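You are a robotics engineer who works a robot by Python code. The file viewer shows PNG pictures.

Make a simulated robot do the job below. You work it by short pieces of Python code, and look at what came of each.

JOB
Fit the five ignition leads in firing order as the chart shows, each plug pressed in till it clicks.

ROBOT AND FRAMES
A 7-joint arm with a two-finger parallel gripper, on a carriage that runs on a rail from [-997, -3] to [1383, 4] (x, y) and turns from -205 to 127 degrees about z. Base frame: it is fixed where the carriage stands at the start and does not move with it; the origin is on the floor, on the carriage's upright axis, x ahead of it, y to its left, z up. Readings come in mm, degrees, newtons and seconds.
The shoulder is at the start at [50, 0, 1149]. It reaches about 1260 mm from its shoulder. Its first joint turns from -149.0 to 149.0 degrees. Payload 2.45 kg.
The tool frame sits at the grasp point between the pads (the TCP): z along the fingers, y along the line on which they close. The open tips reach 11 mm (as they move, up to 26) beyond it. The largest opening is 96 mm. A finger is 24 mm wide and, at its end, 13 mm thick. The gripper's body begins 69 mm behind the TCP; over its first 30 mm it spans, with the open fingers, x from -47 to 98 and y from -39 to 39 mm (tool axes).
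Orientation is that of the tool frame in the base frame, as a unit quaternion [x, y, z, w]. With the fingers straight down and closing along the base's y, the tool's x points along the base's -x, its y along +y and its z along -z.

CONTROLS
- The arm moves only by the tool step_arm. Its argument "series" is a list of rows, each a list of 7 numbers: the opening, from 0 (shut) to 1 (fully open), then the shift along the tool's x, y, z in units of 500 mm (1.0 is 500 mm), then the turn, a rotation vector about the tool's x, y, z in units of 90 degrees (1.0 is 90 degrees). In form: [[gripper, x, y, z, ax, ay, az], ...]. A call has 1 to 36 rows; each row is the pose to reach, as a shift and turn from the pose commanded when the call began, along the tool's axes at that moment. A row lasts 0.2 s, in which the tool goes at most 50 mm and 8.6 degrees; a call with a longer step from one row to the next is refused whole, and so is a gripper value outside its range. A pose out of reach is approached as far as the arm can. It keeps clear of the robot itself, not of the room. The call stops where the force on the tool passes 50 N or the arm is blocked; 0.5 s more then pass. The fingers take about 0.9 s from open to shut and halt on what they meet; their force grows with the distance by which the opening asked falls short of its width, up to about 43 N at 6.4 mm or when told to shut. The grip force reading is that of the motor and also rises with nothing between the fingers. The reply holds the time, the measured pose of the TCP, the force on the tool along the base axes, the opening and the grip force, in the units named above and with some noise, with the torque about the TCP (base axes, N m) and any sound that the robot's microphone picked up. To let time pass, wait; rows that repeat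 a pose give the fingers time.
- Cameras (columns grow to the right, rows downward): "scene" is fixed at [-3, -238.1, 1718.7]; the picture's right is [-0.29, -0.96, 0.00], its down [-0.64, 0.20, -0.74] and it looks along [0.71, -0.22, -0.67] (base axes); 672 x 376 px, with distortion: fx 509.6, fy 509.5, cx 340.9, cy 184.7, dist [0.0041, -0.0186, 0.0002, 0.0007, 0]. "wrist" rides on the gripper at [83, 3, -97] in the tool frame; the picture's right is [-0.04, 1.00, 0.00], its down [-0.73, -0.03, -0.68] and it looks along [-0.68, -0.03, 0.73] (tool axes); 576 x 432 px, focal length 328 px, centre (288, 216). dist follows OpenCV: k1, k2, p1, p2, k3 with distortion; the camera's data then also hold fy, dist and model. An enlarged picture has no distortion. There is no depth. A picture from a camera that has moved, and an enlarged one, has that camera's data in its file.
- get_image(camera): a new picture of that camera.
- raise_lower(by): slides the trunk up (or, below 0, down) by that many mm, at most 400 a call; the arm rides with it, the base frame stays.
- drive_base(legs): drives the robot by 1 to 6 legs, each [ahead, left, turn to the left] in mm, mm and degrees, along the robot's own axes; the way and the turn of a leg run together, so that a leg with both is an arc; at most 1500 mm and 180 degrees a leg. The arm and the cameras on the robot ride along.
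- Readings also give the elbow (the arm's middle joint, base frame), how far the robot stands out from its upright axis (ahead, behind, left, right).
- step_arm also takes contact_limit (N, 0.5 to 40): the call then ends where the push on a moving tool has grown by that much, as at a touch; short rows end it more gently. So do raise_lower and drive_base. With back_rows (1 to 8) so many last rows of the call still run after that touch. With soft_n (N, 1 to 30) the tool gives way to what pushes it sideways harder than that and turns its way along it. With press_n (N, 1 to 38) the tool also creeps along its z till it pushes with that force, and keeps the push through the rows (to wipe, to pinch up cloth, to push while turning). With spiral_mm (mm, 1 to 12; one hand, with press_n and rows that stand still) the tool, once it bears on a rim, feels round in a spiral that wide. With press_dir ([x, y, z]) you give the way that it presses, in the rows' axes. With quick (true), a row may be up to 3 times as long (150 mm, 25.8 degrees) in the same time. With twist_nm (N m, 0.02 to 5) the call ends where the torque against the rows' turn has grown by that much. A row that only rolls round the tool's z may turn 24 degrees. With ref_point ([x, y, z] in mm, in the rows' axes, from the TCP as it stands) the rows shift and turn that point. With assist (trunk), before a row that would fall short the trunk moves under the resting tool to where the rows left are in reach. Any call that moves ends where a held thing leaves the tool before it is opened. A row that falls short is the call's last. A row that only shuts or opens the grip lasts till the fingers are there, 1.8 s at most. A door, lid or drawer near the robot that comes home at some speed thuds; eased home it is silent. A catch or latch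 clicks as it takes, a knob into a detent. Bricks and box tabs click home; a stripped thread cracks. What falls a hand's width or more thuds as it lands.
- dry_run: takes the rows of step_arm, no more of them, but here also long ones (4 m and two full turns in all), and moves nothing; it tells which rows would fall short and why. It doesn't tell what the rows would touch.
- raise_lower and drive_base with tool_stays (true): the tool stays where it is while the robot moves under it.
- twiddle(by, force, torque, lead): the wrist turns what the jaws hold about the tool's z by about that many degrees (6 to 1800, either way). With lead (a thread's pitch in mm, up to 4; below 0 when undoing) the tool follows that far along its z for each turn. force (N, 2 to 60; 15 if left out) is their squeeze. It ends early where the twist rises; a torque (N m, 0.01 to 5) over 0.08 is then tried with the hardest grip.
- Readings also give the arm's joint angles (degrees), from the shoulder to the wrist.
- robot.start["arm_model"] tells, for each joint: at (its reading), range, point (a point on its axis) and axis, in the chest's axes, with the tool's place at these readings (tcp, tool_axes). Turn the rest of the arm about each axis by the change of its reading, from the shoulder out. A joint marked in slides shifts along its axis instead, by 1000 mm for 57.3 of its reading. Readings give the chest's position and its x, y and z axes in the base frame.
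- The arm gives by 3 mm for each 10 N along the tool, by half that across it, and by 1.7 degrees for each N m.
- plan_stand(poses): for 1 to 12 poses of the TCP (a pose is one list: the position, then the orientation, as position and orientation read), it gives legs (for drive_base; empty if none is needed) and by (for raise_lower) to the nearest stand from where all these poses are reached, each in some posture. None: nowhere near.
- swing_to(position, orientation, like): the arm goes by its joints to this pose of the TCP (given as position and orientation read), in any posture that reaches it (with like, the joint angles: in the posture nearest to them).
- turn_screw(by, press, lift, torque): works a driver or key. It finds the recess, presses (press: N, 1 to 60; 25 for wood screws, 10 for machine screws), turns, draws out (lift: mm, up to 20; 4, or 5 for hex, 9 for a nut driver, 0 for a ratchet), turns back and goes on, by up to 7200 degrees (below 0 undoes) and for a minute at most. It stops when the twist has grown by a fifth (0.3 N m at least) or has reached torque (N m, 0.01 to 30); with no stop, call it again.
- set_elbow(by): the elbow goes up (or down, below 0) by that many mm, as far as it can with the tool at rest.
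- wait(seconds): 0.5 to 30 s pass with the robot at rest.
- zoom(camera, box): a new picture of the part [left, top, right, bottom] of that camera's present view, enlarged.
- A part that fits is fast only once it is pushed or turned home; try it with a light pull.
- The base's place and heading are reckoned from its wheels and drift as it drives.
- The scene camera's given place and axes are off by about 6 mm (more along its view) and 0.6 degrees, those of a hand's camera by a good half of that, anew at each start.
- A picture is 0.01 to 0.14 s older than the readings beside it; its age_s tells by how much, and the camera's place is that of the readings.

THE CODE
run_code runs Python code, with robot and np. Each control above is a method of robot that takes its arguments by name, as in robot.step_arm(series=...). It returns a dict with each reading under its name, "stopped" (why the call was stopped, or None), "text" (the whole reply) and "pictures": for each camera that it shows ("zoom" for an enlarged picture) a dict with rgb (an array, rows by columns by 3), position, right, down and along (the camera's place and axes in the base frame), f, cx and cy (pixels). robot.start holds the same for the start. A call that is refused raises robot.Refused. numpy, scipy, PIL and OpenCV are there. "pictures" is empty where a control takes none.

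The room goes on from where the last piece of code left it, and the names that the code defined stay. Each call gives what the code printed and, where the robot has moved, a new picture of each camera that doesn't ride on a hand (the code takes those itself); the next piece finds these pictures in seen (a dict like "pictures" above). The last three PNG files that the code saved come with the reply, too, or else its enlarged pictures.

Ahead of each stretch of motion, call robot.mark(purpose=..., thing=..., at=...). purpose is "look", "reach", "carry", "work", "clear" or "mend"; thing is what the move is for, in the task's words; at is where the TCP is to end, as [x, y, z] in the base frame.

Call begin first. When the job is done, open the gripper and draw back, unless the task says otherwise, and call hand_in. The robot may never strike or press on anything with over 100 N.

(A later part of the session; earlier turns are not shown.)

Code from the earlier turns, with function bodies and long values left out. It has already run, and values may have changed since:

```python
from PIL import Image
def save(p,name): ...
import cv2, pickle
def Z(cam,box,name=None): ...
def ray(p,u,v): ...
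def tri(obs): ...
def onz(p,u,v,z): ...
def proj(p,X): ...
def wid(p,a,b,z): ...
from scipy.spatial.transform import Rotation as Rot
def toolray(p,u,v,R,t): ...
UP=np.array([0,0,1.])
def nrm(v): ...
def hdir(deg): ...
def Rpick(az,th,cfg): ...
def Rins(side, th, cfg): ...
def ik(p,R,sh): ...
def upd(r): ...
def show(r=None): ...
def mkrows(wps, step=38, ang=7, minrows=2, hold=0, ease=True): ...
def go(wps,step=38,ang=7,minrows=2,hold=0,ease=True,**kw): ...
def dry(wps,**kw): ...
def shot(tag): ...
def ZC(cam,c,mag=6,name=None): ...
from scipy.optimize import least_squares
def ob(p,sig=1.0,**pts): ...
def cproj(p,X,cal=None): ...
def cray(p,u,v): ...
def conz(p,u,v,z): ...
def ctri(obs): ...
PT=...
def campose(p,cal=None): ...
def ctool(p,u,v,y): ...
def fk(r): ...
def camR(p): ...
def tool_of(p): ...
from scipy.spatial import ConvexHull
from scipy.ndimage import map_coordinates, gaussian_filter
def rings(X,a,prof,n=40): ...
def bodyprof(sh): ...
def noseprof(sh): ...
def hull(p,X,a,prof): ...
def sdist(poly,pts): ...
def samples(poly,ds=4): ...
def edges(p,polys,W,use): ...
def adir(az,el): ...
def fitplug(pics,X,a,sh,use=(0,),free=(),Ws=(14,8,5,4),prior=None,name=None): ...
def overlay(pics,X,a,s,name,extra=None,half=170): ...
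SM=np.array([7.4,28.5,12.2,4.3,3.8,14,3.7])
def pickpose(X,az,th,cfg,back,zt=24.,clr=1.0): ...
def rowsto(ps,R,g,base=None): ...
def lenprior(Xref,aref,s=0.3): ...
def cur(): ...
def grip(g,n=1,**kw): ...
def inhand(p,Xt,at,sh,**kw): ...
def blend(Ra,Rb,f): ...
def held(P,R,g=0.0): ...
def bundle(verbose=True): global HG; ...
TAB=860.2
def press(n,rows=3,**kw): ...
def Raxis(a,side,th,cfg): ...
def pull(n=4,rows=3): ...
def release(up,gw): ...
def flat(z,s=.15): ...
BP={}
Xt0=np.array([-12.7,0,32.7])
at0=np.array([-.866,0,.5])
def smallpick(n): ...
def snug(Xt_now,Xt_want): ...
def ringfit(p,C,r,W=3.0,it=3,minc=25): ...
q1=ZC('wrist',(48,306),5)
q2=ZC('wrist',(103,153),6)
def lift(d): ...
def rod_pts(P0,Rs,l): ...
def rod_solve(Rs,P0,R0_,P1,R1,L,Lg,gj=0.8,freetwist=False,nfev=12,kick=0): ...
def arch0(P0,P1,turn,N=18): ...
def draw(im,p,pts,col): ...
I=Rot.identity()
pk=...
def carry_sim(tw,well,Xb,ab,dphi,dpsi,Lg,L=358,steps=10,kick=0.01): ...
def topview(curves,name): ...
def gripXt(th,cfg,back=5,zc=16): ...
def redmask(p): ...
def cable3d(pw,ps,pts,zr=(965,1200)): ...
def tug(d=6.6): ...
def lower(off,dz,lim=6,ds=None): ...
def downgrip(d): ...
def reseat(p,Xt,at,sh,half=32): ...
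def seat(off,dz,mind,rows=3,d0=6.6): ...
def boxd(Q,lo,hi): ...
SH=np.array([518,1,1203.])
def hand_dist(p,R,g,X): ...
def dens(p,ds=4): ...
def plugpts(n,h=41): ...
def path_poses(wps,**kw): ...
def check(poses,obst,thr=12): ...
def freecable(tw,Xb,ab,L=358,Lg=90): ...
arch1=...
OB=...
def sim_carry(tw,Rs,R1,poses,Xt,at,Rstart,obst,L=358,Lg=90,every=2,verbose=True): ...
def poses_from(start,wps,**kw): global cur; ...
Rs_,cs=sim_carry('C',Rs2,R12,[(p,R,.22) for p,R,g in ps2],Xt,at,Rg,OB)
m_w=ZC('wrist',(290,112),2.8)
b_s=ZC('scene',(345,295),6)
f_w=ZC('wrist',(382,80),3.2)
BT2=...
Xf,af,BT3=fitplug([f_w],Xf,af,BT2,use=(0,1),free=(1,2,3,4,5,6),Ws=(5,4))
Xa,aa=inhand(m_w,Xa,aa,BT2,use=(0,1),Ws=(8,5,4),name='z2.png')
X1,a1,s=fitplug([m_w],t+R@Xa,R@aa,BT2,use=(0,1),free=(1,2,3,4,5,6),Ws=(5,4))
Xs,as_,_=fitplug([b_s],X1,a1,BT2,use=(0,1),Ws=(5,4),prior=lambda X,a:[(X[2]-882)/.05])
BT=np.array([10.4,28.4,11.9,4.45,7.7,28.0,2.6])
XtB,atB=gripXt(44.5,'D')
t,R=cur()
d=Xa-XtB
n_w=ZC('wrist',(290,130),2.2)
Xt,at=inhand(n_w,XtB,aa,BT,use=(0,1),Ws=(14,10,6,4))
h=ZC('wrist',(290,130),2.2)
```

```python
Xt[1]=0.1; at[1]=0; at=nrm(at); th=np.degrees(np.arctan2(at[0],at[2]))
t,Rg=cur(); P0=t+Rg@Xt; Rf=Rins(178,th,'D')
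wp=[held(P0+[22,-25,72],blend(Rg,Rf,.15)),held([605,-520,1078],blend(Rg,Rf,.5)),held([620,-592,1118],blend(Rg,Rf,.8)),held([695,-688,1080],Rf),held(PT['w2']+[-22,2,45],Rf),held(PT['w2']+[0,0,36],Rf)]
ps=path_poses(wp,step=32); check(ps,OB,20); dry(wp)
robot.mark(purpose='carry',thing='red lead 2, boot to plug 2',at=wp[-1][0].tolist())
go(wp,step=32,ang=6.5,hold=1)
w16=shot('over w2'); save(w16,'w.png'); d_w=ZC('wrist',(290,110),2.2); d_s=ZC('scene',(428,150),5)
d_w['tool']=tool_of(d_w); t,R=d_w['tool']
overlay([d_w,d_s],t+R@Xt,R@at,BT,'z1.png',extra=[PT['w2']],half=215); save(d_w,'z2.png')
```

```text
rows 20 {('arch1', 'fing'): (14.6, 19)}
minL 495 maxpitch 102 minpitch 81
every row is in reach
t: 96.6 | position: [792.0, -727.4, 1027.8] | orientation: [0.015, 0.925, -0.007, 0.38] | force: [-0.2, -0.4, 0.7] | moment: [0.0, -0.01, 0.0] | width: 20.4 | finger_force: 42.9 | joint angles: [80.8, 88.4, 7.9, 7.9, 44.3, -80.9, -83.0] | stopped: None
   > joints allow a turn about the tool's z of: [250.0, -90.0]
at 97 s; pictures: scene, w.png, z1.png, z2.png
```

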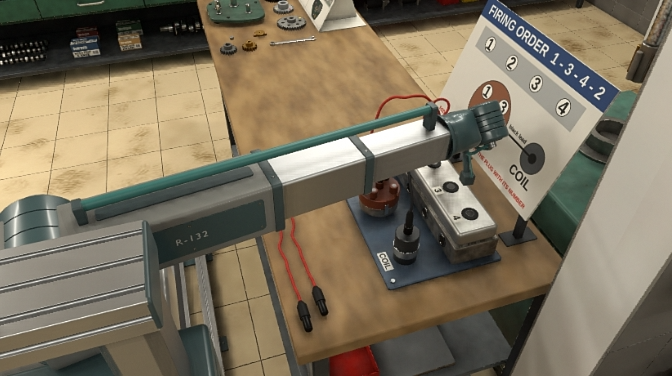

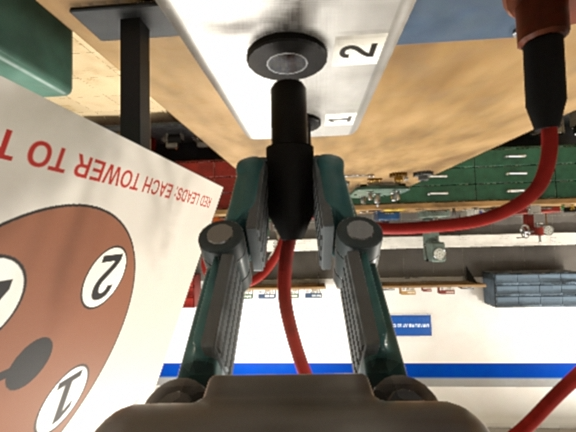

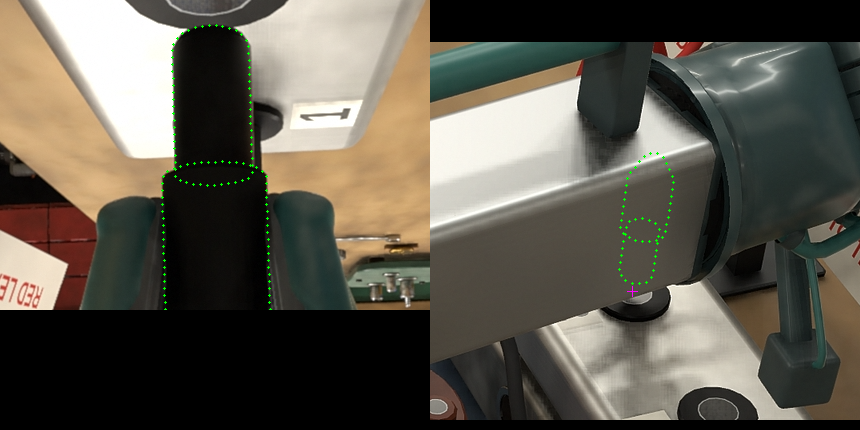

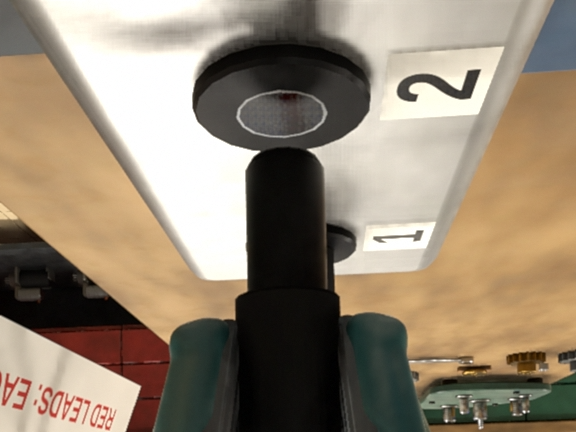

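```python
def ring3(p,C,r):
    C=ringfit(p,C,r); g=gaussian_filter(p['rgb'].min(2).astype(float),0.9); ph=np.linspace(0,2*np.pi,120,endpoint=False); u=np.stack([np.cos(ph),np.sin(ph),0*ph],1)
    for W in (6,3):
        poly=cproj(p,C+u*r); poly=poly[ConvexHull(poly).vertices]; q,n=samples(poly,4); k=np.arange(-W,W+.01,.1); xy=q[:,None]+k[None,:,None]*n[:,None]
        f=lambda xy:map_coordinates(g,[xy[...,1]-.5,xy[...,0]-.5],order=3)
        v=f(xy)-np.maximum(f(xy+5*n[:,None]),f(xy-5*n[:,None]))*0; j=v.argmax(1); ok=(j>0)&(j<len(k)-1); pts=xy[np.arange(len(q)),j][ok]
        def res(c):
            pl=cproj(p,c+u*r); return sdist(pl[ConvexHull(pl).vertices],pts)
        o=least_squares(res,C,loss='cauchy',f_scale=.7); C=o.x
    print('ring3',C,len(pts),'res %.2f'%np.median(np.abs(o.fun))); return C
print('reference radius check',ring3(q1,PT['w1']+[0,-1.5,0],8.8),ring3(q2,PT['w2']+[0,-1.5,0],8.8))
r_w=ZC('wrist',(287,62),6); t,R=tool_of(r_w); P=t+R@Xt
H=ring3(r_w,PT['w2'],8.8); print('shoulder',P,R@at,'off',H-P); tc,Rc=cur(); print('model off',PT['w2']-(tc+Rc@Xt))
```

```text
ring [ 891.51 -728.52  960.67] n 72 r 8.80 res 0.05
ring3 [ 891.5  -728.45  960.75] 140 res 0.49
ring [ 803.33 -728.78  960.69] n 72 r 8.80 res 0.05
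ring3 [ 803.44 -728.58  960.93] 135 res 0.39
reference radius check [ 891.5  -728.45  960.75] [ 803.44 -728.58  960.93]
ring [ 804.39 -727.25  960.69] n 72 r 8.91 res 0.11
ring3 [ 802.56 -727.12  961.65] 145 res 0.34
shoulder [ 803.21 -727.2   998.67] [-0.  0. -1.] off [ -0.65   0.08 -37.02]
model off [  0.19   0.34 -37.01]
at 97 s; pictures: 451_zoom.png
```

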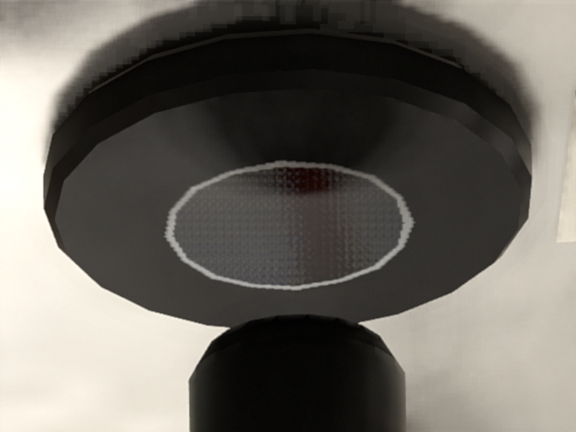

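```python
def seat(off,dz,mind,rows=3,d0=6.6,lim=6):
    d=lower(off,dz,lim)
    if d<mind: print('stopped early'); return False
    r=press(22,rows=rows)
    if 'snap' not in r['text']: print('no snap'); return False
    r=tug(d0)
    if r['force'][2]>-2: r=lift(min(3.5,(r['force'][2]+4.5)*.38))
    return True
t,R=cur()
robot.mark(purpose='work',thing='red lead 2, boot onto plug 2',at=(t+[-.3,.1,-37]).tolist())
ok=seat([-.3,.1],35.5,22,rows=5,d0=8.0,lim=7)
w17=shot('w2 in'); save(w17,'w.png'); f_w=ZC('wrist',(290,130),3,'z1.png')
```

```text
t: 99.9 | position: [791.5, -727.9, 1000.1] | orientation: [0.014, 0.923, -0.008, 0.384] | force: [0.9, -0.7, -0.6] | moment: [0.03, 0.0, 0.0] | width: 20.4 | finger_force: 42.8 | joint angles: [81.0, 86.1, 7.9, 7.9, 45.1, -79.2, -85.0] | stopped: stopped in row 14: the force on the tool changed by as much as was asked; the commanded pose now lies on the row's line, as far along as the tool got
   > joints allow a turn about the tool's z of: [250.0, -80.0]
moved [ -0.86  -0.76 -28.56] shoulder [ 802.68 -728.39  969.25]
t: 101.2 | position: [791.2, -727.3, 990.4] | orientation: [0.015, 0.923, -0.009, 0.384] | force: [1.5, -0.6, 10.1] | moment: [-0.1, -0.12, 0.0] | width: 20.4 | finger_force: 42.9 | joint angles: [80.9, 85.3, 7.9, 7.9, 45.2, -78.5, -85.5] | stopped: None
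   > mean force: [0.35, -0.88, 7.66]
   > joints allow a turn about the tool's z of: [250.0, -80.0]
   > heard: snap
moved [ 0.37  0.39 -8.87] shoulder [ 803.05 -728.04  960.38]
t: 101.9 | position: [791.7, -727.4, 990.5] | orientation: [0.015, 0.925, -0.007, 0.38] | force: [-0.5, -1.2, -5.4] | moment: [-0.11, 0.07, -0.01] | width: 20.4 | finger_force: 43.2 | joint angles: [80.8, 85.5, 7.9, 7.9, 44.6, -78.6, -85.1] | stopped: None
   > joints allow a turn about the tool's z of: [250.0, -80.0]
moved [ 0.46  0.28 -0.11] shoulder [ 803.2  -727.65  960.15]
at 102 s; pictures: scene, w.png, z1.png
```

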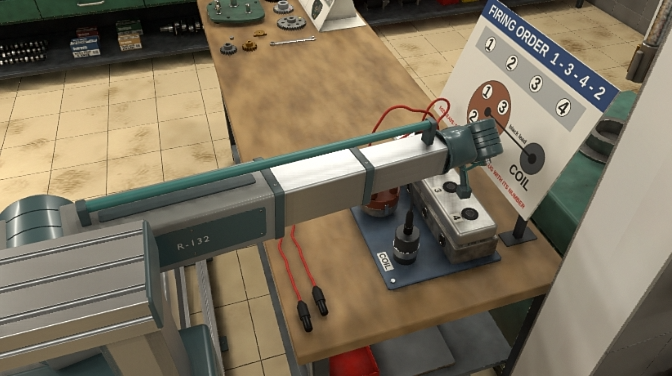

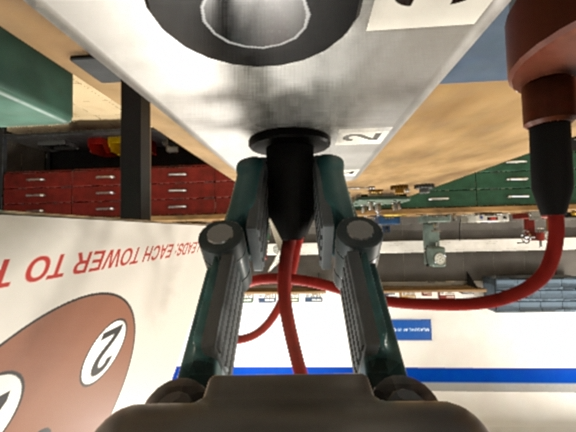

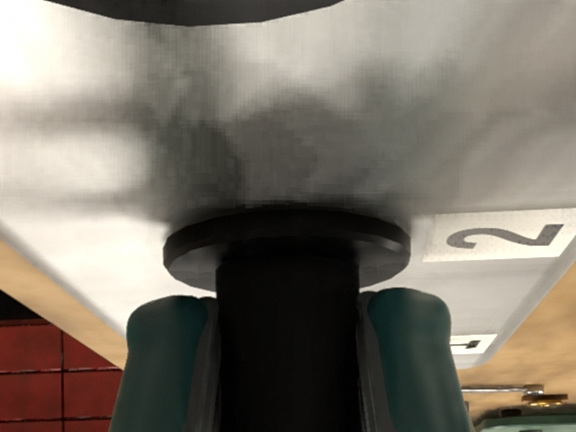

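```python
t,R=cur()
robot.mark(purpose='clear',thing='red lead 2, boot',at=(t-45*R[:,2]).tolist())
release(-1.3,33)
OB['arch2']=(dens(cs[-1]),4); OB['arch2b']=(dens(cs[-2]),4); OB['w2']=(plugpts('w2'),10.5)
pg,Rg=smallpick('L2'); t,R=cur(); g=22.5/96
wp=[(t-42*R[:,2],R,33/96),(np.array([728,-700,1115.]),blend(R,Rg,.3),30/96),(np.array([742,-590,1155.]),blend(R,Rg,.6),28/96),(np.array([865,-440,1050.]),Rg,g),(pg+[-12,-4,42],Rg,g),(pg+[0,-1,16],Rg,g)]
check(path_poses(wp,step=38),OB,25); dry(wp)
```

```text
t: 102.9 | position: [793.1, -727.0, 994.2] | orientation: [0.016, 0.925, -0.007, 0.381] | force: [-0.5, 0.2, -0.1] | moment: [0.02, 0.06, -0.01] | width: 32.7 | finger_force: 0.1 | joint angles: [80.9, 85.6, 7.9, 7.9, 44.8, -78.9, -85.0] | stopped: None
   > joints allow a turn about the tool's z of: [250.0, -80.0]
rows 20 {('K', 'fing'): (24.1, 6), ('cover', 'fing'): (18.1, 0), ('arch2', 'fing'): (12.7, 0), ('arch2', 'link'): (20.6, 0), ('arch2b', 'fing'): (21.2, 2), ('arch2b', 'link'): (23.0, 0), ('w2', 'fing'): (5.9, 0), ('w2', 'link'): (22.9, 0)}
minL 497 maxpitch 94 minpitch 60
every row is in reach
at 103 s; pictures: scene
```

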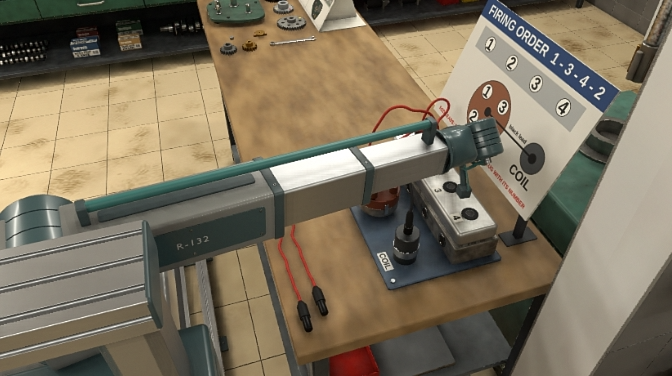

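```python
v=ZC('wrist',(290,140),6,'z2.png')
robot.mark(purpose='reach',thing='red lead 3, small plug',at=pg.tolist())
go(wp,step=38,hold=1)
w18=shot('L2'); save(w18,'w.png'); n_w=ZC('wrist',(290,150),3)
Xa,aa=inhand(n_w,Xt0+Rg.T@[0,1,-16],at0,SM,Ws=(20,10,6,4)); print(Rg@(Xa-Xt0))
s_a=ZC('scene',(410,150),3,'z3.png')
```

```text
t: 107.5 | position: [971.8, -374.6, 905.3] | orientation: [-0.006, 0.965, 0.002, 0.261] | force: [-0.7, -1.0, -0.2] | moment: [-0.02, 0.02, 0.02] | width: 22.2 | finger_force: 0.1 | joint angles: [48.0, 77.8, 1.8, 1.8, 26.0, -59.5, -58.3] | stopped: None
   > joints allow a turn about the tool's z of: [230.0, -110.0]
fit [ 998.67 -373.54  868.2 ] az 1.1 el -0.1  med res 0.03 103
in tool [-4.15 -0.17 46.34] [-0.86  0.01  0.5 ] theta -59.7 lateral 0.3
[ -0.58  -0.18 -16.09]
at 108 s; pictures: scene, z2.png, w.png, z3.png
```

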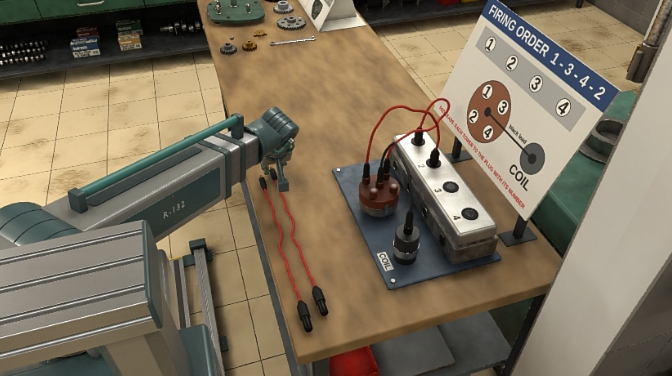

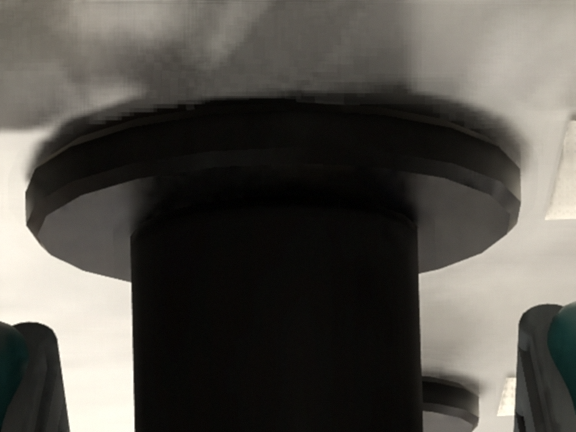

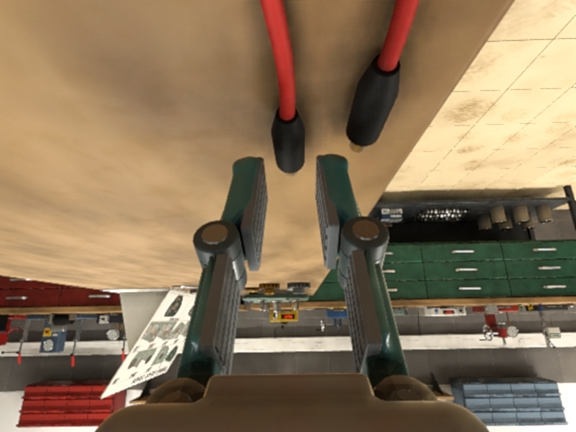

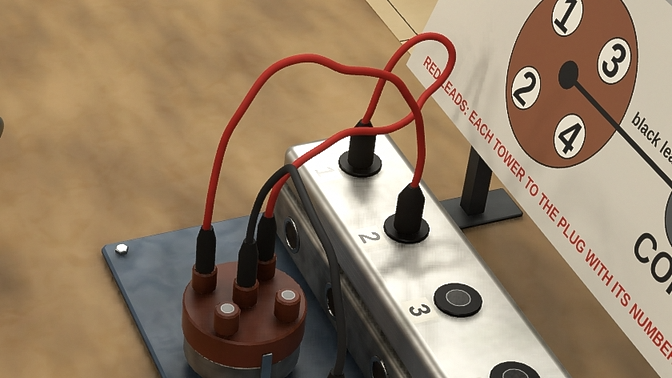

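```python
t,R=cur(); downgrip(R@(Xa-Xt0)+[0,-.8,-.3])
h=ZC('wrist',(290,170),3); at=at0.copy(); Xt=reseat(h,Xt0.copy(),at,SM); Xt[1]=0
t,R=tool_of(h); overlay([h],t+R@Xt,R@at,SM,'z1.png')
overlay([v],PT['w2']+(tool_of(v)[0]-np.array([793.1,-727,994.2]))*.6,-UP,BT,'z2.png',half=215)
def Rsw(az,tau): return Rins(az,tau,'U') @ np.eye(3)
def Rsw(az,tau): return Rot.from_euler('z',az,degrees=True).as_matrix()@Rins(0,tau,'U')
t,R=cur(); P0=t+R@Xt; print(np.round(Rsw(1,-30)-R,2).max())
Rf=Rsw(-152,60)
wp=[held(P0+[-6,-6,45],Rsw(-3,-22)),held([905,-430,1010],Rsw(-45,-5)),held([800,-500,1110],Rsw(-100,5)),held([742,-575,1135],Rsw(-138,18)),held([728,-635,1095],Rsw(-152,38)),held([738,-630,1010],Rsw(-152,55)),held(PT['B']+[-6,-4,27],Rf),held(PT['B']+[0,0,22],Rf)]
ps=path_poses(wp,step=36,ang=7.5); check(ps,OB,25); dry(wp,step=36,ang=7.5)
def plugcheck(ps,obst,L=(-40,15),r=7.5):
    m={}
    for i,(p,R,g) in enumerate(ps):
        Y=p+R@Xt+np.outer(np.arange(L[0],L[1],3),R@at)
        for n,(X,rad) in obst.items():
            d=np.linalg.norm(Y[:,None]-X[None],axis=2).min()-rad-r
            if d<m.get(n,(25,))[0]: m[n]=(round(float(d),1),i)
    print('plug',m)
plugcheck(ps,OB); print([ (l['pitch'],l['r7']) for l in (ik(p,R,SH) for p,R,g in ps)][::2])
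```

```text
t: 109.4 | position: [971.3, -377.6, 889.7] | orientation: [-0.007, 0.965, 0.003, 0.261] | force: [-0.7, 0.2, -0.2] | moment: [-0.02, 0.01, 0.0] | width: 14.1 | finger_force: 42.6 | joint angles: [48.3, 76.0, 1.9, 1.9, 26.6, -58.0, -59.5] | stopped: None
   > joints allow a turn about the tool's z of: [230.0, -110.0]
fit [ 998.09 -377.14  868.42] az 0.9 el 0.1  med res 0.48 17
reseat [-13.38   0.01  32.17]
-0.0
rows 30 {('K', 'fing'): (22.6, 29), ('K', 'body'): (24.9, 28), ('cen', 'fing'): (21.2, 29)}
minL 528 maxpitch 112 minpitch 60
every row is in reach
plug {'K': (12.5, 22), 'cen': (19.8, 29), 'cap': (22.7, 29)}
[(60, -124), (70, -139), (77, -155), (85, -168), (92, -179), (97, 169), (103, 158), (107, 147), (110, 136), (112, 126), (112, 115), (112, 107), (109, 103), (108, 106), (107, 108)]
at 109 s; pictures: scene, z1.png, z2.png
```

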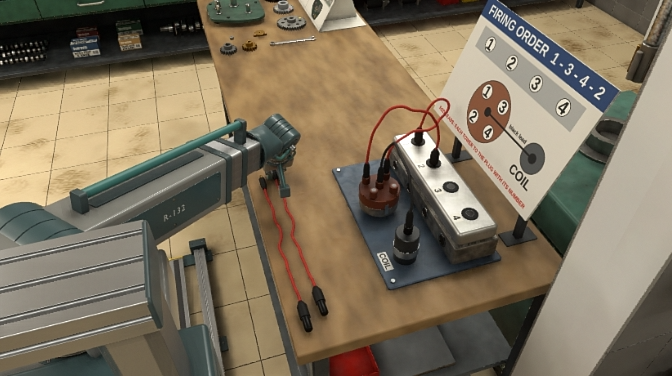

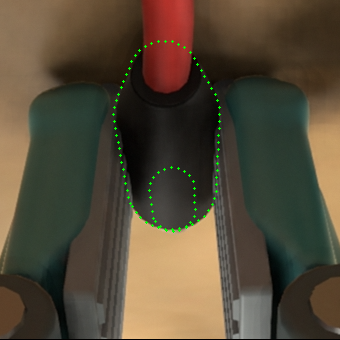

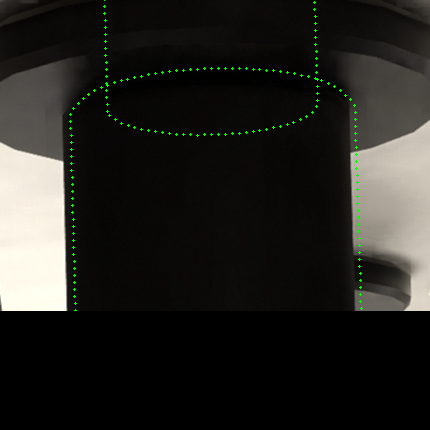

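```python
def enh(p,gam=.45): return (255*(gaussian_filter(p['rgb'].astype(float),(1,1,0))/255*2.5).clip(0,1)**gam).astype(np.uint8)
Image.fromarray(np.hstack([enh(v),cv2.resize(enh(f_w)[108:324,144:432],(576,432),interpolation=cv2.INTER_CUBIC)])).save('z1.png')
print(v['f'],v['cx'],v['cy'],f_w['f'],f_w['cx'],f_w['cy'])
```

```text
1964.8 276.0 672.0 982.4 282.0 474.0
at 109 s; pictures: z1.png
```

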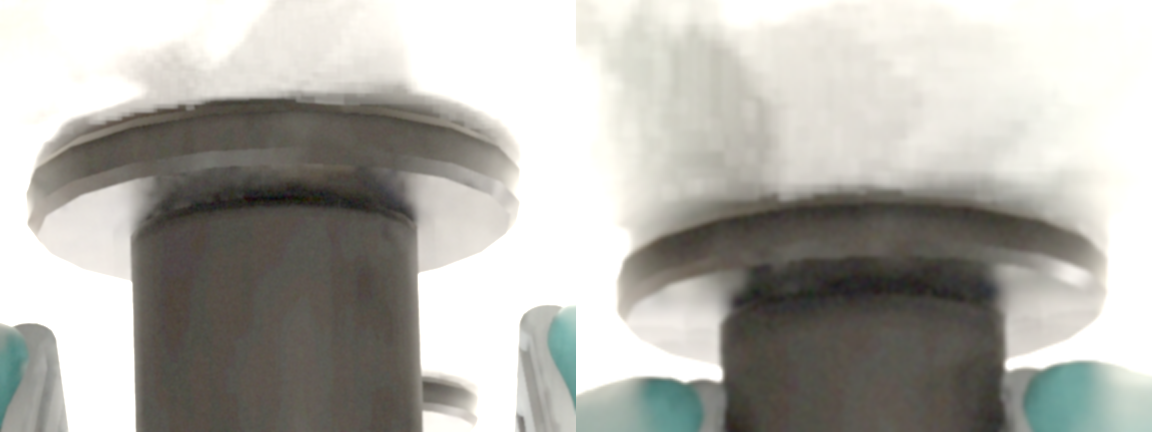

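```python
robot.mark(purpose='carry',thing='red lead 3, small plug to tower 3',at=wp[-1][0].tolist())
go(wp,step=34,ang=7.2,hold=1)
w19=shot('overB'); save(w19,'w.png'); d_w=ZC('wrist',(290,185),3); d_s=ZC('scene',(380,200),3)
d_w['tool']=tool_of(d_w); t,R=d_w['tool']
overlay([d_w],t+R@Xt,R@at,SM,'z1.png',extra=[PT['B']]); save(d_s,'z2.png')
P=t+R@Xt; H=ringfit(d_w,PT['B'],4.8); print('shoulder',P,R@at,'off',H-P)
```

```text
t: 116.3 | position: [746.9, -620.6, 1002.9] | orientation: [0.84, 0.211, 0.485, -0.121] | force: [0.4, 0.2, -0.7] | moment: [0.0, 0.0, 0.01] | width: 14.1 | finger_force: 43.5 | joint angles: [85.4, 82.6, 7.4, 7.4, 55.8, -105.7, 71.4] | stopped: None
   > joints allow a turn about the tool's z of: [100.0, -240.0]
ring [ 765.67 -612.59  952.75] n 50 r 4.80 res 0.05
shoulder [ 765.61 -610.07  975.19] [ 0. -0. -1.] off [  0.06  -2.52 -22.44]
at 116 s; pictures: scene, w.png, z1.png, z2.png
```

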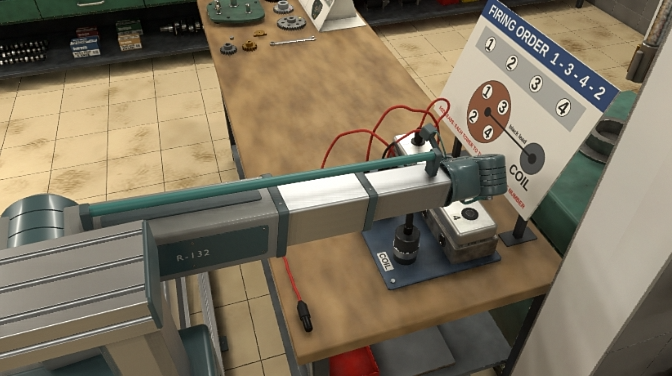

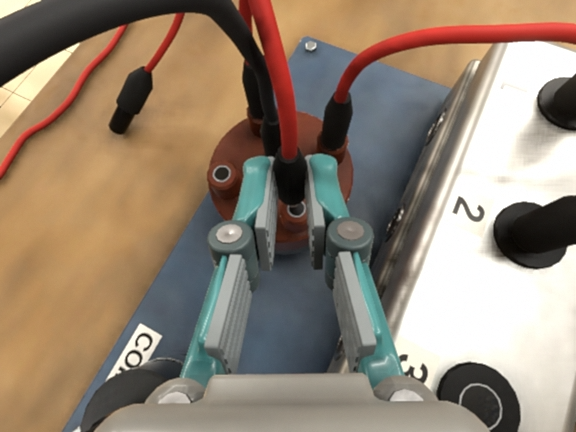

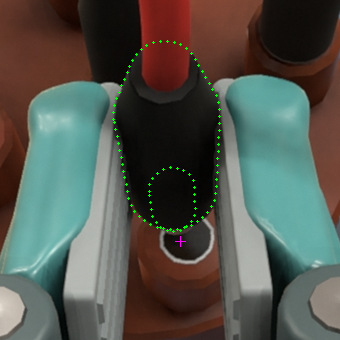

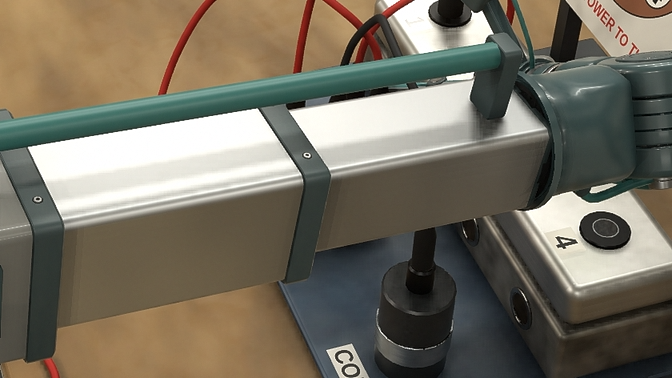

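```python
t,R=cur()
robot.mark(purpose='work',thing='red lead 3, small plug into tower 3',at=(t+[.1,-2.5,-22.4]).tolist())
ok=seat([.1,-2.5],21,13,rows=3,d0=6.6,lim=7)
w20=shot('B in'); save(w20,'w.png'); b_w=ZC('wrist',(130,85),4,'z1.png')
```

```text
t: 118.8 | position: [745.9, -621.7, 984.6] | orientation: [0.842, 0.209, 0.483, -0.121] | force: [-2.6, 0.7, -0.7] | moment: [0.02, 0.11, 0.04] | width: 14.1 | finger_force: 42.6 | joint angles: [85.4, 81.4, 7.5, 7.5, 55.3, -105.1, 70.4] | stopped: stopped in row 8: the force on the tool changed by as much as was asked; the commanded pose now lies on the row's line, as far along as the tool got
   > joints allow a turn about the tool's z of: [100.0, -240.0]
moved [ -0.77  -1.35 -17.97] shoulder [ 764.68 -611.78  957.14]
t: 119.6 | position: [745.2, -622.2, 980.5] | orientation: [0.838, 0.211, 0.487, -0.122] | force: [-2.0, 0.1, 11.1] | moment: [0.12, -0.11, 0.02] | width: 14.1 | finger_force: 43.0 | joint angles: [85.5, 80.8, 7.6, 7.6, 55.8, -105.0, 69.8] | stopped: None
   > mean force: [-2.59, 0.22, 6.88]
   > joints allow a turn about the tool's z of: [100.0, -240.0]
   > heard: snap
moved [-0.7  -0.53 -4.28] shoulder [ 764.26 -612.19  953.09]
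t: 120.3 | position: [745.7, -622.2, 980.8] | orientation: [0.842, 0.211, 0.482, -0.123] | force: [-1.9, 1.5, -4.5] | moment: [0.01, 0.16, 0.08] | width: 14.1 | finger_force: 43.0 | joint angles: [85.3, 81.1, 7.6, 7.6, 55.1, -104.9, 70.1] | stopped: None
   > joints allow a turn about the tool's z of: [100.0, -240.0]
moved [ 0.18 -0.01 -0.01] shoulder [ 764.09 -612.25  952.83]
at 120 s; pictures: scene, w.png, z1.png
```

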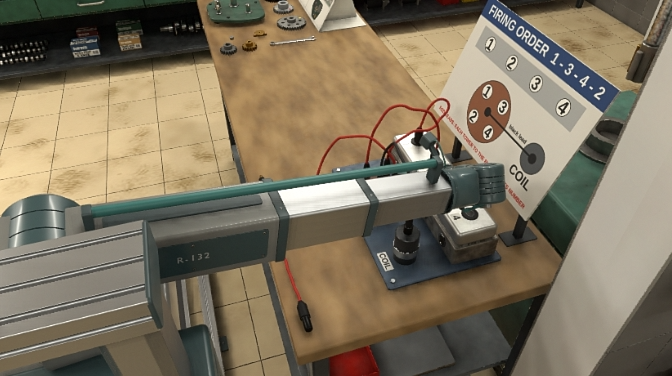

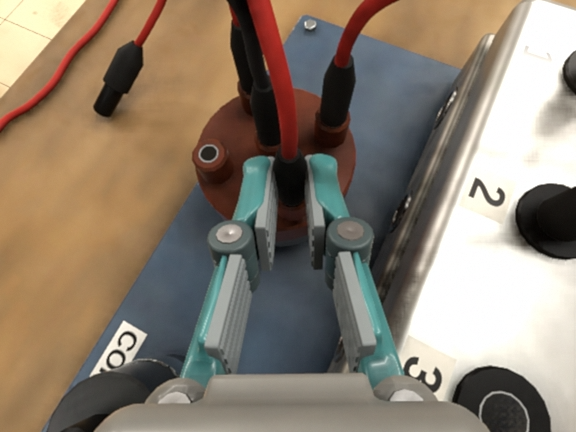

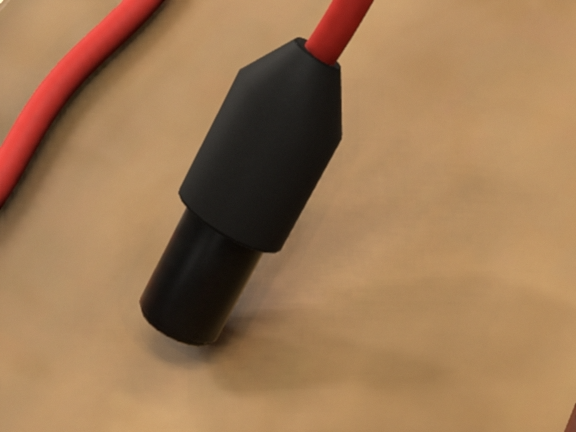

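```python
X=conz(b_w,230,222,885); print(X)
for az in (150,200):
    Xb,ab,_=fitplug([b_w],X,adir(az,-60),BT,use=(0,1),Ws=(40,30,20,12,8,5,4),name='z1.png')
    e=-ab[2]; print('lowest',Xb[2]-25.4*e-5.1*np.sqrt(1-e*e)-2.6)
zz=Z('scene',[300,90,460,190],'z2.png'); zz['cam']='scene'
w20['cam']='wrist'; w20['tool']=cur()
cable3d(w20,zz,[(150,22),(160,3),(287,120),(281,80),(272,45),(260,5)],zr=(900,1200))
```

```text
[ 805.52 -426.78  885.  ]
fit [ 807.92 -421.64  879.82] az 156.6 el -32.1  med res 0.48 187
lowest 859.4073327866729
fit [ 813.99 -426.95  874.92] az -97.8 el -50.8  med res 0.12 25
lowest 849.4130405213292
(150, 22) [[750.0, -591.0, 1055.0]]
(160, 3) [[754.0, -591.0, 1056.0], [786.0, -551.0, 1018.0]]
(287, 120) []
(281, 80) [[772.0, -607.0, 1023.0]]
(272, 45) [[775.0, -603.0, 1031.0]]
(260, 5) [[778.0, -599.0, 1040.0], [824.0, -567.0, 994.0]]
at 120 s; pictures: z1.png, z2.png
```

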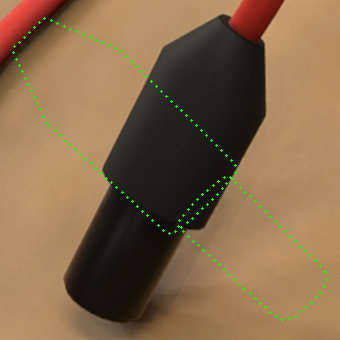

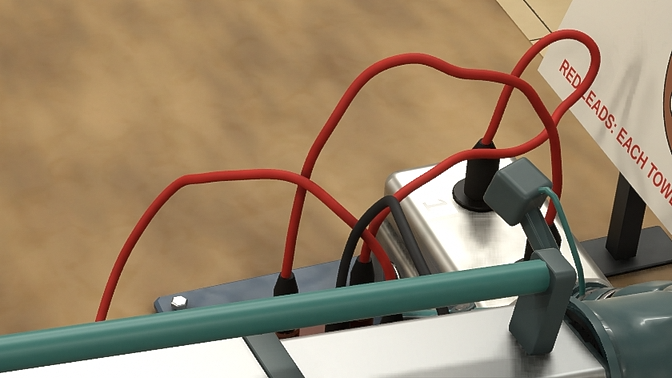

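```python
Xb,ab,_=fitplug([b_w],[807.9,-421.6,880],adir(156,-33),BT,use=(0,1),Ws=(12,8,5,4,4),name='z1.png')
e=-ab[2]; print('lowest',Xb[2]-25.4*e-5.1*np.sqrt(1-e*e)-2.6)
def freecable2(tw,Xb,ab,L=358,Lg=90):
    P0=PT[tw]+[0,0,40.7];P1=Xb-ab*40.4; Rs,R1=arch0(P0,P1,np.arccos(ab[2]))
    def align(R):
        z=R.apply([0,0,1]); c=np.cross(z,ab); return Rot.from_rotvec(nrm(c)*np.arctan2(np.linalg.norm(c),z@ab))*R if np.linalg.norm(c)>1e-9 else R
    R1=align(R1)
    for i in range(4):
        Rs,p=rod_solve(Rs,P0,I,P1,R1,L,Lg,nfev=15,freetwist=True); R1=align(Rs[-1])
    return Rs,R1,p
Rs3,R13,c3=freecable2('B',Xb,ab)
im=zz['rgb'].copy(); draw(im,zz,c3,(0,255,0)); draw(im,zz,cs[-1],(0,255,255)); draw(im,zz,cs[-2],(255,255,0)); draw(im,zz,pk,(255,0,255)); Image.fromarray(im).save('z2.png'); print(c3[::2].round(0).tolist())
OB['B']=(plugpts('B'),7.5)
th=45; XtB,atB=gripXt(th,'D'); Rg=Raxis(ab,158,th,'D'); pg=Xb-Rg@XtB; Rf=Rins(178,th,'D'); Xt_s,at_s=Xt.copy(),at.copy(); Xt,at=XtB.copy(),atB.copy()
wpc=[held(Xb+[-25,-10,70],blend(Rg,Rf,.1)),held([665,-500,1075],blend(Rg,Rf,.45)),held([622,-592,1118],blend(Rg,Rf,.8)),held([645,-690,1080],Rf),held(PT['w3']+[-20,2,45],Rf),held(PT['w3']+[0,0,35],Rf)]
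ps=poses_from((pg,Rg),wpc,step=32); check(ps,OB,20)
ps2=ps+[(ps[-1][0]+[0,0,-35],Rf,0)]
Rs_,cs3=sim_carry('B',Rs3,R13,[(p,R,.22) for p,R,g in ps2],Xt,at,Rg,OB)
topview([(pk,(0,0,0)),(arch1,(255,0,0)),(cs[-1],(255,0,0))]+[(c,(0,180,0)) for c in cs3[:-1]]+[(cs3[-1],(0,0,255))],'z3.png')
Xt,at=Xt_s,at_s
```

```text
fit [ 807.93 -421.59  879.78] az 156.7 el -32.1  med res 0.49 187
lowest 859.3709263168349
[[765.0, -612.0, 993.0], [782.0, -608.0, 1028.0], [817.0, -598.0, 1040.0], [853.0, -584.0, 1032.0], [882.0, -565.0, 1012.0], [899.0, -540.0, 986.0], [903.0, -511.0, 960.0], [893.0, -480.0, 938.0], [869.0, -453.0, 920.0], [839.0, -435.0, 901.0]]
rows 22 {}
minL 519 maxpitch 100 minpitch 85
{('cover', 'plug'): (-7.7, 22), ('arch2', 'cable'): (-2.1, 8), ('arch2b', 'cable'): (-5.8, 6)} max chord 211.0
at 120 s; pictures: z1.png, z2.png, z3.png
```

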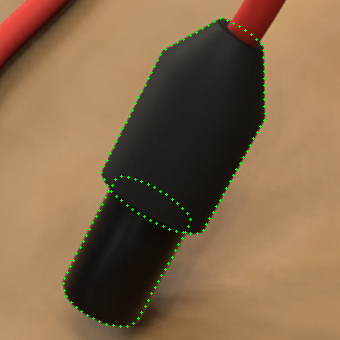

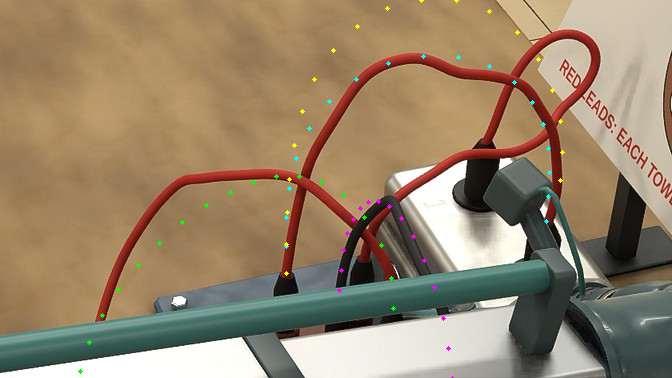

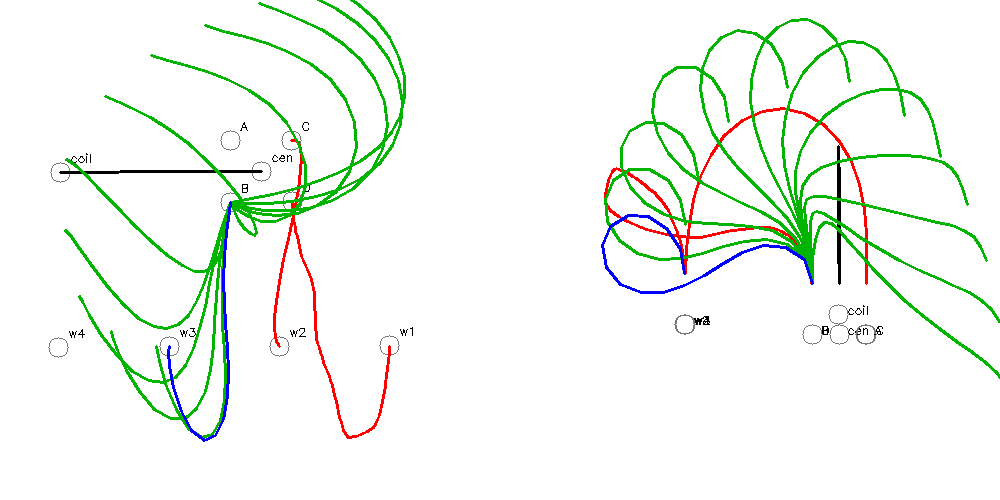

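```python
t,R=cur()
robot.mark(purpose='clear',thing='red lead 3, small plug',at=(t-35*R[:,2]).tolist())
release(-1.3,26)
del OB['arch2b']
c3g=dens([[765,-612,993],[772,-607,1023],[778,-599,1042],[795,-578,1068],[830,-540,1072],[865,-500,1035],[880,-470,980],[865,-447,925],[840,-435,901]])
t,R=cur(); g=34/96; Rg=Raxis(ab,145,47,'D')
wp=[(t-34*R[:,2],R,26/96),(np.array([712,-648,1085.]),Rsw(-148,36),28/96),(np.array([715,-600,1150.]),Rsw(-125,12),30/96),(np.array([750,-505,1130.]),Rsw(-75,0),g),(np.array([810,-425,1030.]),Rg,g)]
ps=path_poses(wp,step=38,ang=7.5); check(ps,{**OB,'lead3':(c3g,4)},25); dry(wp,step=38,ang=7.5); print([ (l['pitch'],l['r7']) for l in (ik(p,R,SH) for p,R,g in ps)][::2])
```

```text
t: 121.2 | position: [747.0, -623.5, 980.0] | orientation: [0.84, 0.211, 0.484, -0.12] | force: [0.0, 0.1, -0.1] | moment: [-0.01, 0.03, 0.05] | width: 25.7 | finger_force: 0.1 | joint angles: [85.3, 81.0, 7.6, 7.6, 55.4, -104.8, 69.8] | stopped: None
   > joints allow a turn about the tool's z of: [100.0, -240.0]
rows 24 {('K', 'fing'): (9.3, 7), ('cover', 'body'): (22.7, 0), ('B', 'fing'): (5.9, 0), ('lead3', 'fing'): (12.2, 0)}
minL 531 maxpitch 112 minpitch 98
every row is in reach
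[(106, 110), (107, 109), (108, 108), (111, 115), (112, 123), (111, 134), (109, 147), (107, 159), (105, 170), (104, 179), (102, -173), (99, -168)]
at 121 s; pictures: scene
```

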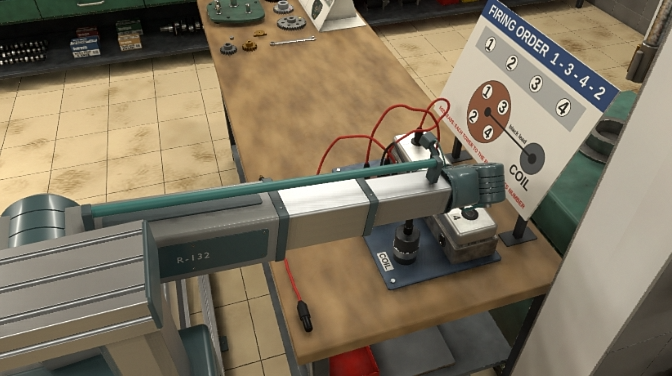

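```python
wp[1]=(np.array([708,-660,1090.]),Rsw(-148,36),28/96); wp[2]=(np.array([712,-612,1156.]),Rsw(-125,12),30/96)
ps=path_poses(wp,step=38,ang=7.5); check(ps,{**OB,'lead3':(c3g,4)},25); dry(wp,step=38,ang=7.5)
robot.mark(purpose='reach',thing='red lead 3, plug boot',at=[822,-425,907])
go(wp,step=38,ang=7.5,hold=1)
w21=shot('above boot3'); w21['cam']='wrist'; save(w21,'w.png'); s_a=ZC('scene',(345,175),3,'z1.png')
```

```text
rows 24 {('K', 'fing'): (19.7, 11), ('cover', 'body'): (22.7, 0), ('B', 'fing'): (5.9, 0), ('lead3', 'fing'): (12.3, 0)}
minL 531 maxpitch 112 minpitch 98
every row is in reach
t: 126.5 | position: [810.7, -423.9, 1031.0] | orientation: [0.307, 0.935, -0.124, -0.124] | force: [0.5, -0.1, 0.6] | moment: [0.01, 0.01, 0.01] | width: 33.9 | finger_force: 0.0 | joint angles: [48.0, 93.3, 2.0, 2.0, -19.7, -98.3, -13.4] | stopped: None
   > joints allow a turn about the tool's z of: [180.0, -150.0]
at 127 s; pictures: scene, w.png, z1.png
```

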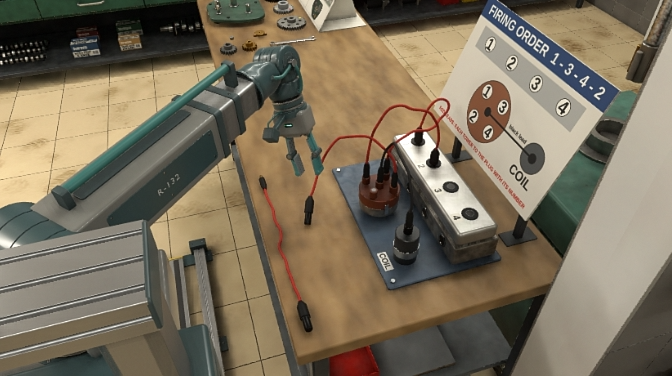

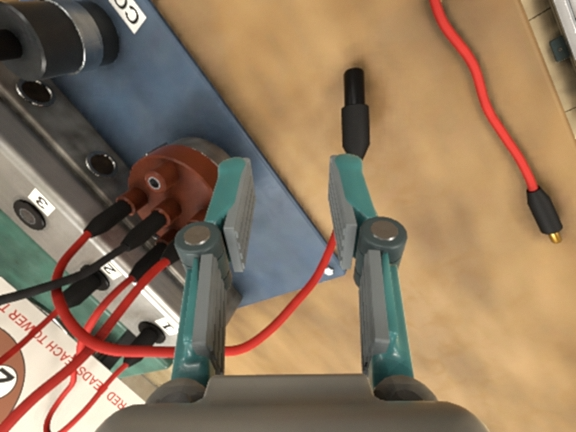

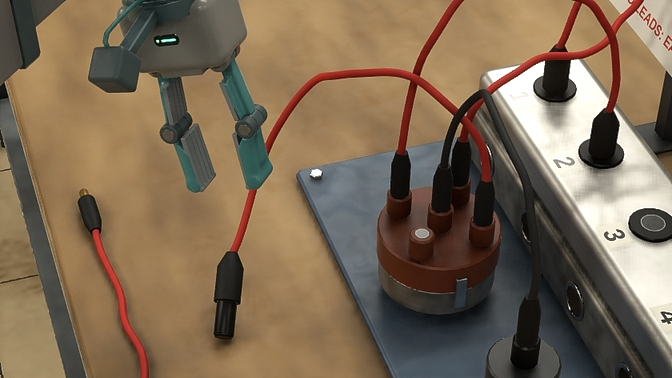

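```python
cable3d(w21,s_a,[(57,275),(62,312),(90,342),(120,351),(165,352),(235,351),(262,338),(290,309),(315,278),(330,248)],zr=(890,1200))
b_w=ZC('wrist',(354,112),4); b_w['mask']=lambda q:q[:,1]<370; b_s=ZC('scene',(309,210),6)
Xb,ab,_=fitplug([b_w,b_s],Xb,ab,BT,use=(0,1),Ws=(12,8,5,4,4),name='z1.png')
e=-ab[2]; print('lowest',Xb[2]-25.4*e-5.1*np.sqrt(1-e*e)-2.6)
```

```text
(57, 275) [[773.0, -465.0, 1089.0], [774.0, -549.0, 1055.0], [775.0, -602.0, 1033.0]]
(62, 312) [[783.0, -476.0, 1092.0], [791.0, -559.0, 1062.0], [793.0, -583.0, 1054.0], [808.0, -732.0, 1001.0]]
(90, 342) [[799.0, -491.0, 1087.0], [815.0, -571.0, 1060.0], [834.0, -660.0, 1029.0], [854.0, -760.0, 995.0]]
(120, 351) [[815.0, -509.0, 1076.0], [823.0, -538.0, 1065.0], [827.0, -551.0, 1060.0], [829.0, -560.0, 1057.0]]
(165, 352) [[832.0, -507.0, 1064.0], [837.0, -522.0, 1058.0], [843.0, -535.0, 1052.0], [847.0, -547.0, 1046.0]]
(235, 351) [[876.0, -523.0, 1027.0], [890.0, -545.0, 1013.0], [903.0, -567.0, 999.0], [923.0, -598.0, 980.0]]
(262, 338) [[880.0, -508.0, 1017.0], [966.0, -629.0, 925.0], [985.0, -656.0, 904.0]]
(290, 309) [[879.0, -492.0, 997.0]]
(315, 278) [[878.0, -479.0, 974.0]]
(330, 248) []
fit [ 807.24 -420.89  883.83] az 157.4 el -32.9  med res 0.81 274
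lowest 863.1446822637089
at 127 s; pictures: z1.png
```

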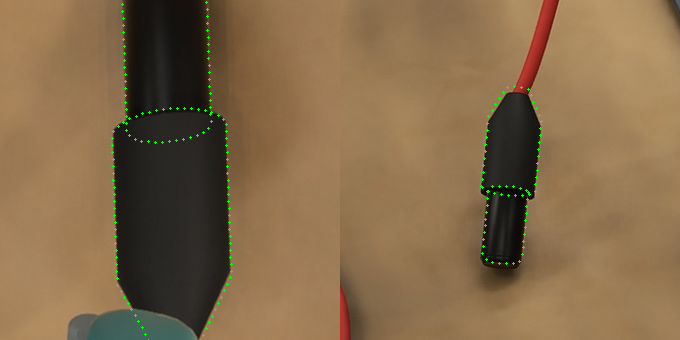

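```python
Xb,ab,_=fitplug([b_w],Xb,ab,BT,use=(0,1),Ws=(8,5,4,4)); Xs,as_,_=fitplug([b_s],Xb,ab,BT,use=(0,1),Ws=(10,6,4),prior=lambda X,a:[(X[2]-880.7)/.05])
Xb=np.r_[(Xb[:2]+Xs[:2])/2,880.7]
c3g=dens([[765,-612,993],[772,-606,1023],[775,-602,1033],[793,-583,1054],[827,-551,1060],[845,-535,1050],[876,-521,1026],[880,-508,1016],[879,-492,997],[878,-479,974],[872,-464,950],[858,-447,922],Xb-40*ab])
im=s_a['rgb'].copy(); draw(im,s_a,c3g[::3],(0,255,0)); Image.fromarray(im).save('z1.png')
for th in (45,48,51):
  for side in (157,148,140):
    XtB,atB=gripXt(th,'D'); Rg=Raxis(ab,side,th,'D'); pg=Xb-Rg@XtB
    low=min((pg+Rg@[x,y,25])[2] for x in(-12,12) for y in(-29,29))-TAB
    print(th,side,'table %.1f'%low,{k:round(d.min()-4,1) for k,d in hand_dist(pg,Rg,.34,c3g[:-5]).items()},ik(pg,Rg,SH))
```

```text
fit [ 807.55 -421.82  879.96] az 157.1 el -31.7  med res 0.01 183
fit [ 807.53 -420.37  880.7 ] az 156.6 el -33.6  med res 0.01 102
45 157 table 19.3 {'fing': np.float64(16.7), 'link': np.float64(15.2), 'body': np.float64(-3.2), 'cam': np.float64(89.6), 'arm': np.float64(50.1)} {'L': 579, 'az': -52, 'el': -9, 'pitch': 93, 'roll': -6, 'r7': -152}
45 148 table 12.8 {'fing': np.float64(16.6), 'link': np.float64(15.1), 'body': np.float64(3.1), 'cam': np.float64(97.0), 'arm': np.float64(78.4)} {'L': 562, 'az': -47, 'el': -9, 'pitch': 89, 'roll': -17, 'r7': -168}
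45 140 table 8.7 {'fing': np.float64(16.8), 'link': np.float64(15.3), 'body': np.float64(9.9), 'cam': np.float64(101.6), 'arm': np.float64(95.3)} {'L': 558, 'az': -44, 'el': -11, 'pitch': 88, 'roll': -26, 'r7': 178}
48 157 table 19.9 {'fing': np.float64(17.9), 'link': np.float64(16.4), 'body': np.float64(1.7), 'cam': np.float64(95.1), 'arm': np.float64(53.8)} {'L': 568, 'az': -52, 'el': -8, 'pitch': 91, 'roll': -5, 'r7': -151}
48 148 table 13.3 {'fing': np.float64(17.9), 'link': np.float64(16.3), 'body': np.float64(8.1), 'cam': np.float64(101.3), 'arm': np.float64(84.1)} {'L': 550, 'az': -47, 'el': -9, 'pitch': 86, 'roll': -16, 'r7': -168}
48 140 table 9.2 {'fing': np.float64(18.1), 'link': np.float64(16.5), 'body': np.float64(15.0), 'cam': np.float64(105.2), 'arm': np.float64(100.9)} {'L': 546, 'az': -44, 'el': -11, 'pitch': 85, 'roll': -26, 'r7': 178}
51 157 table 20.5 {'fing': np.float64(19.1), 'link': np.float64(17.5), 'body': np.float64(6.7), 'cam': np.float64(99.9), 'arm': np.float64(58.0)} {'L': 557, 'az': -53, 'el': -8, 'pitch': 88, 'roll': -4, 'r7': -150}
51 148 table 13.9 {'fing': np.float64(19.1), 'link': np.float64(17.5), 'body': np.float64(13.1), 'cam': np.float64(105.4), 'arm': np.float64(90.2)} {'L': 538, 'az': -48, 'el': -9, 'pitch': 83, 'roll': -16, 'r7': -167}
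51 140 table 9.8 {'fing': np.float64(19.3), 'link': np.float64(17.7), 'body': np.float64(20.0), 'cam': np.float64(108.6), 'arm': np.float64(106.7)} {'L': 534, 'az': -44, 'el': -11, 'pitch': 82, 'roll': -26, 'r7': 178}
at 127 s; pictures: z1.png
```

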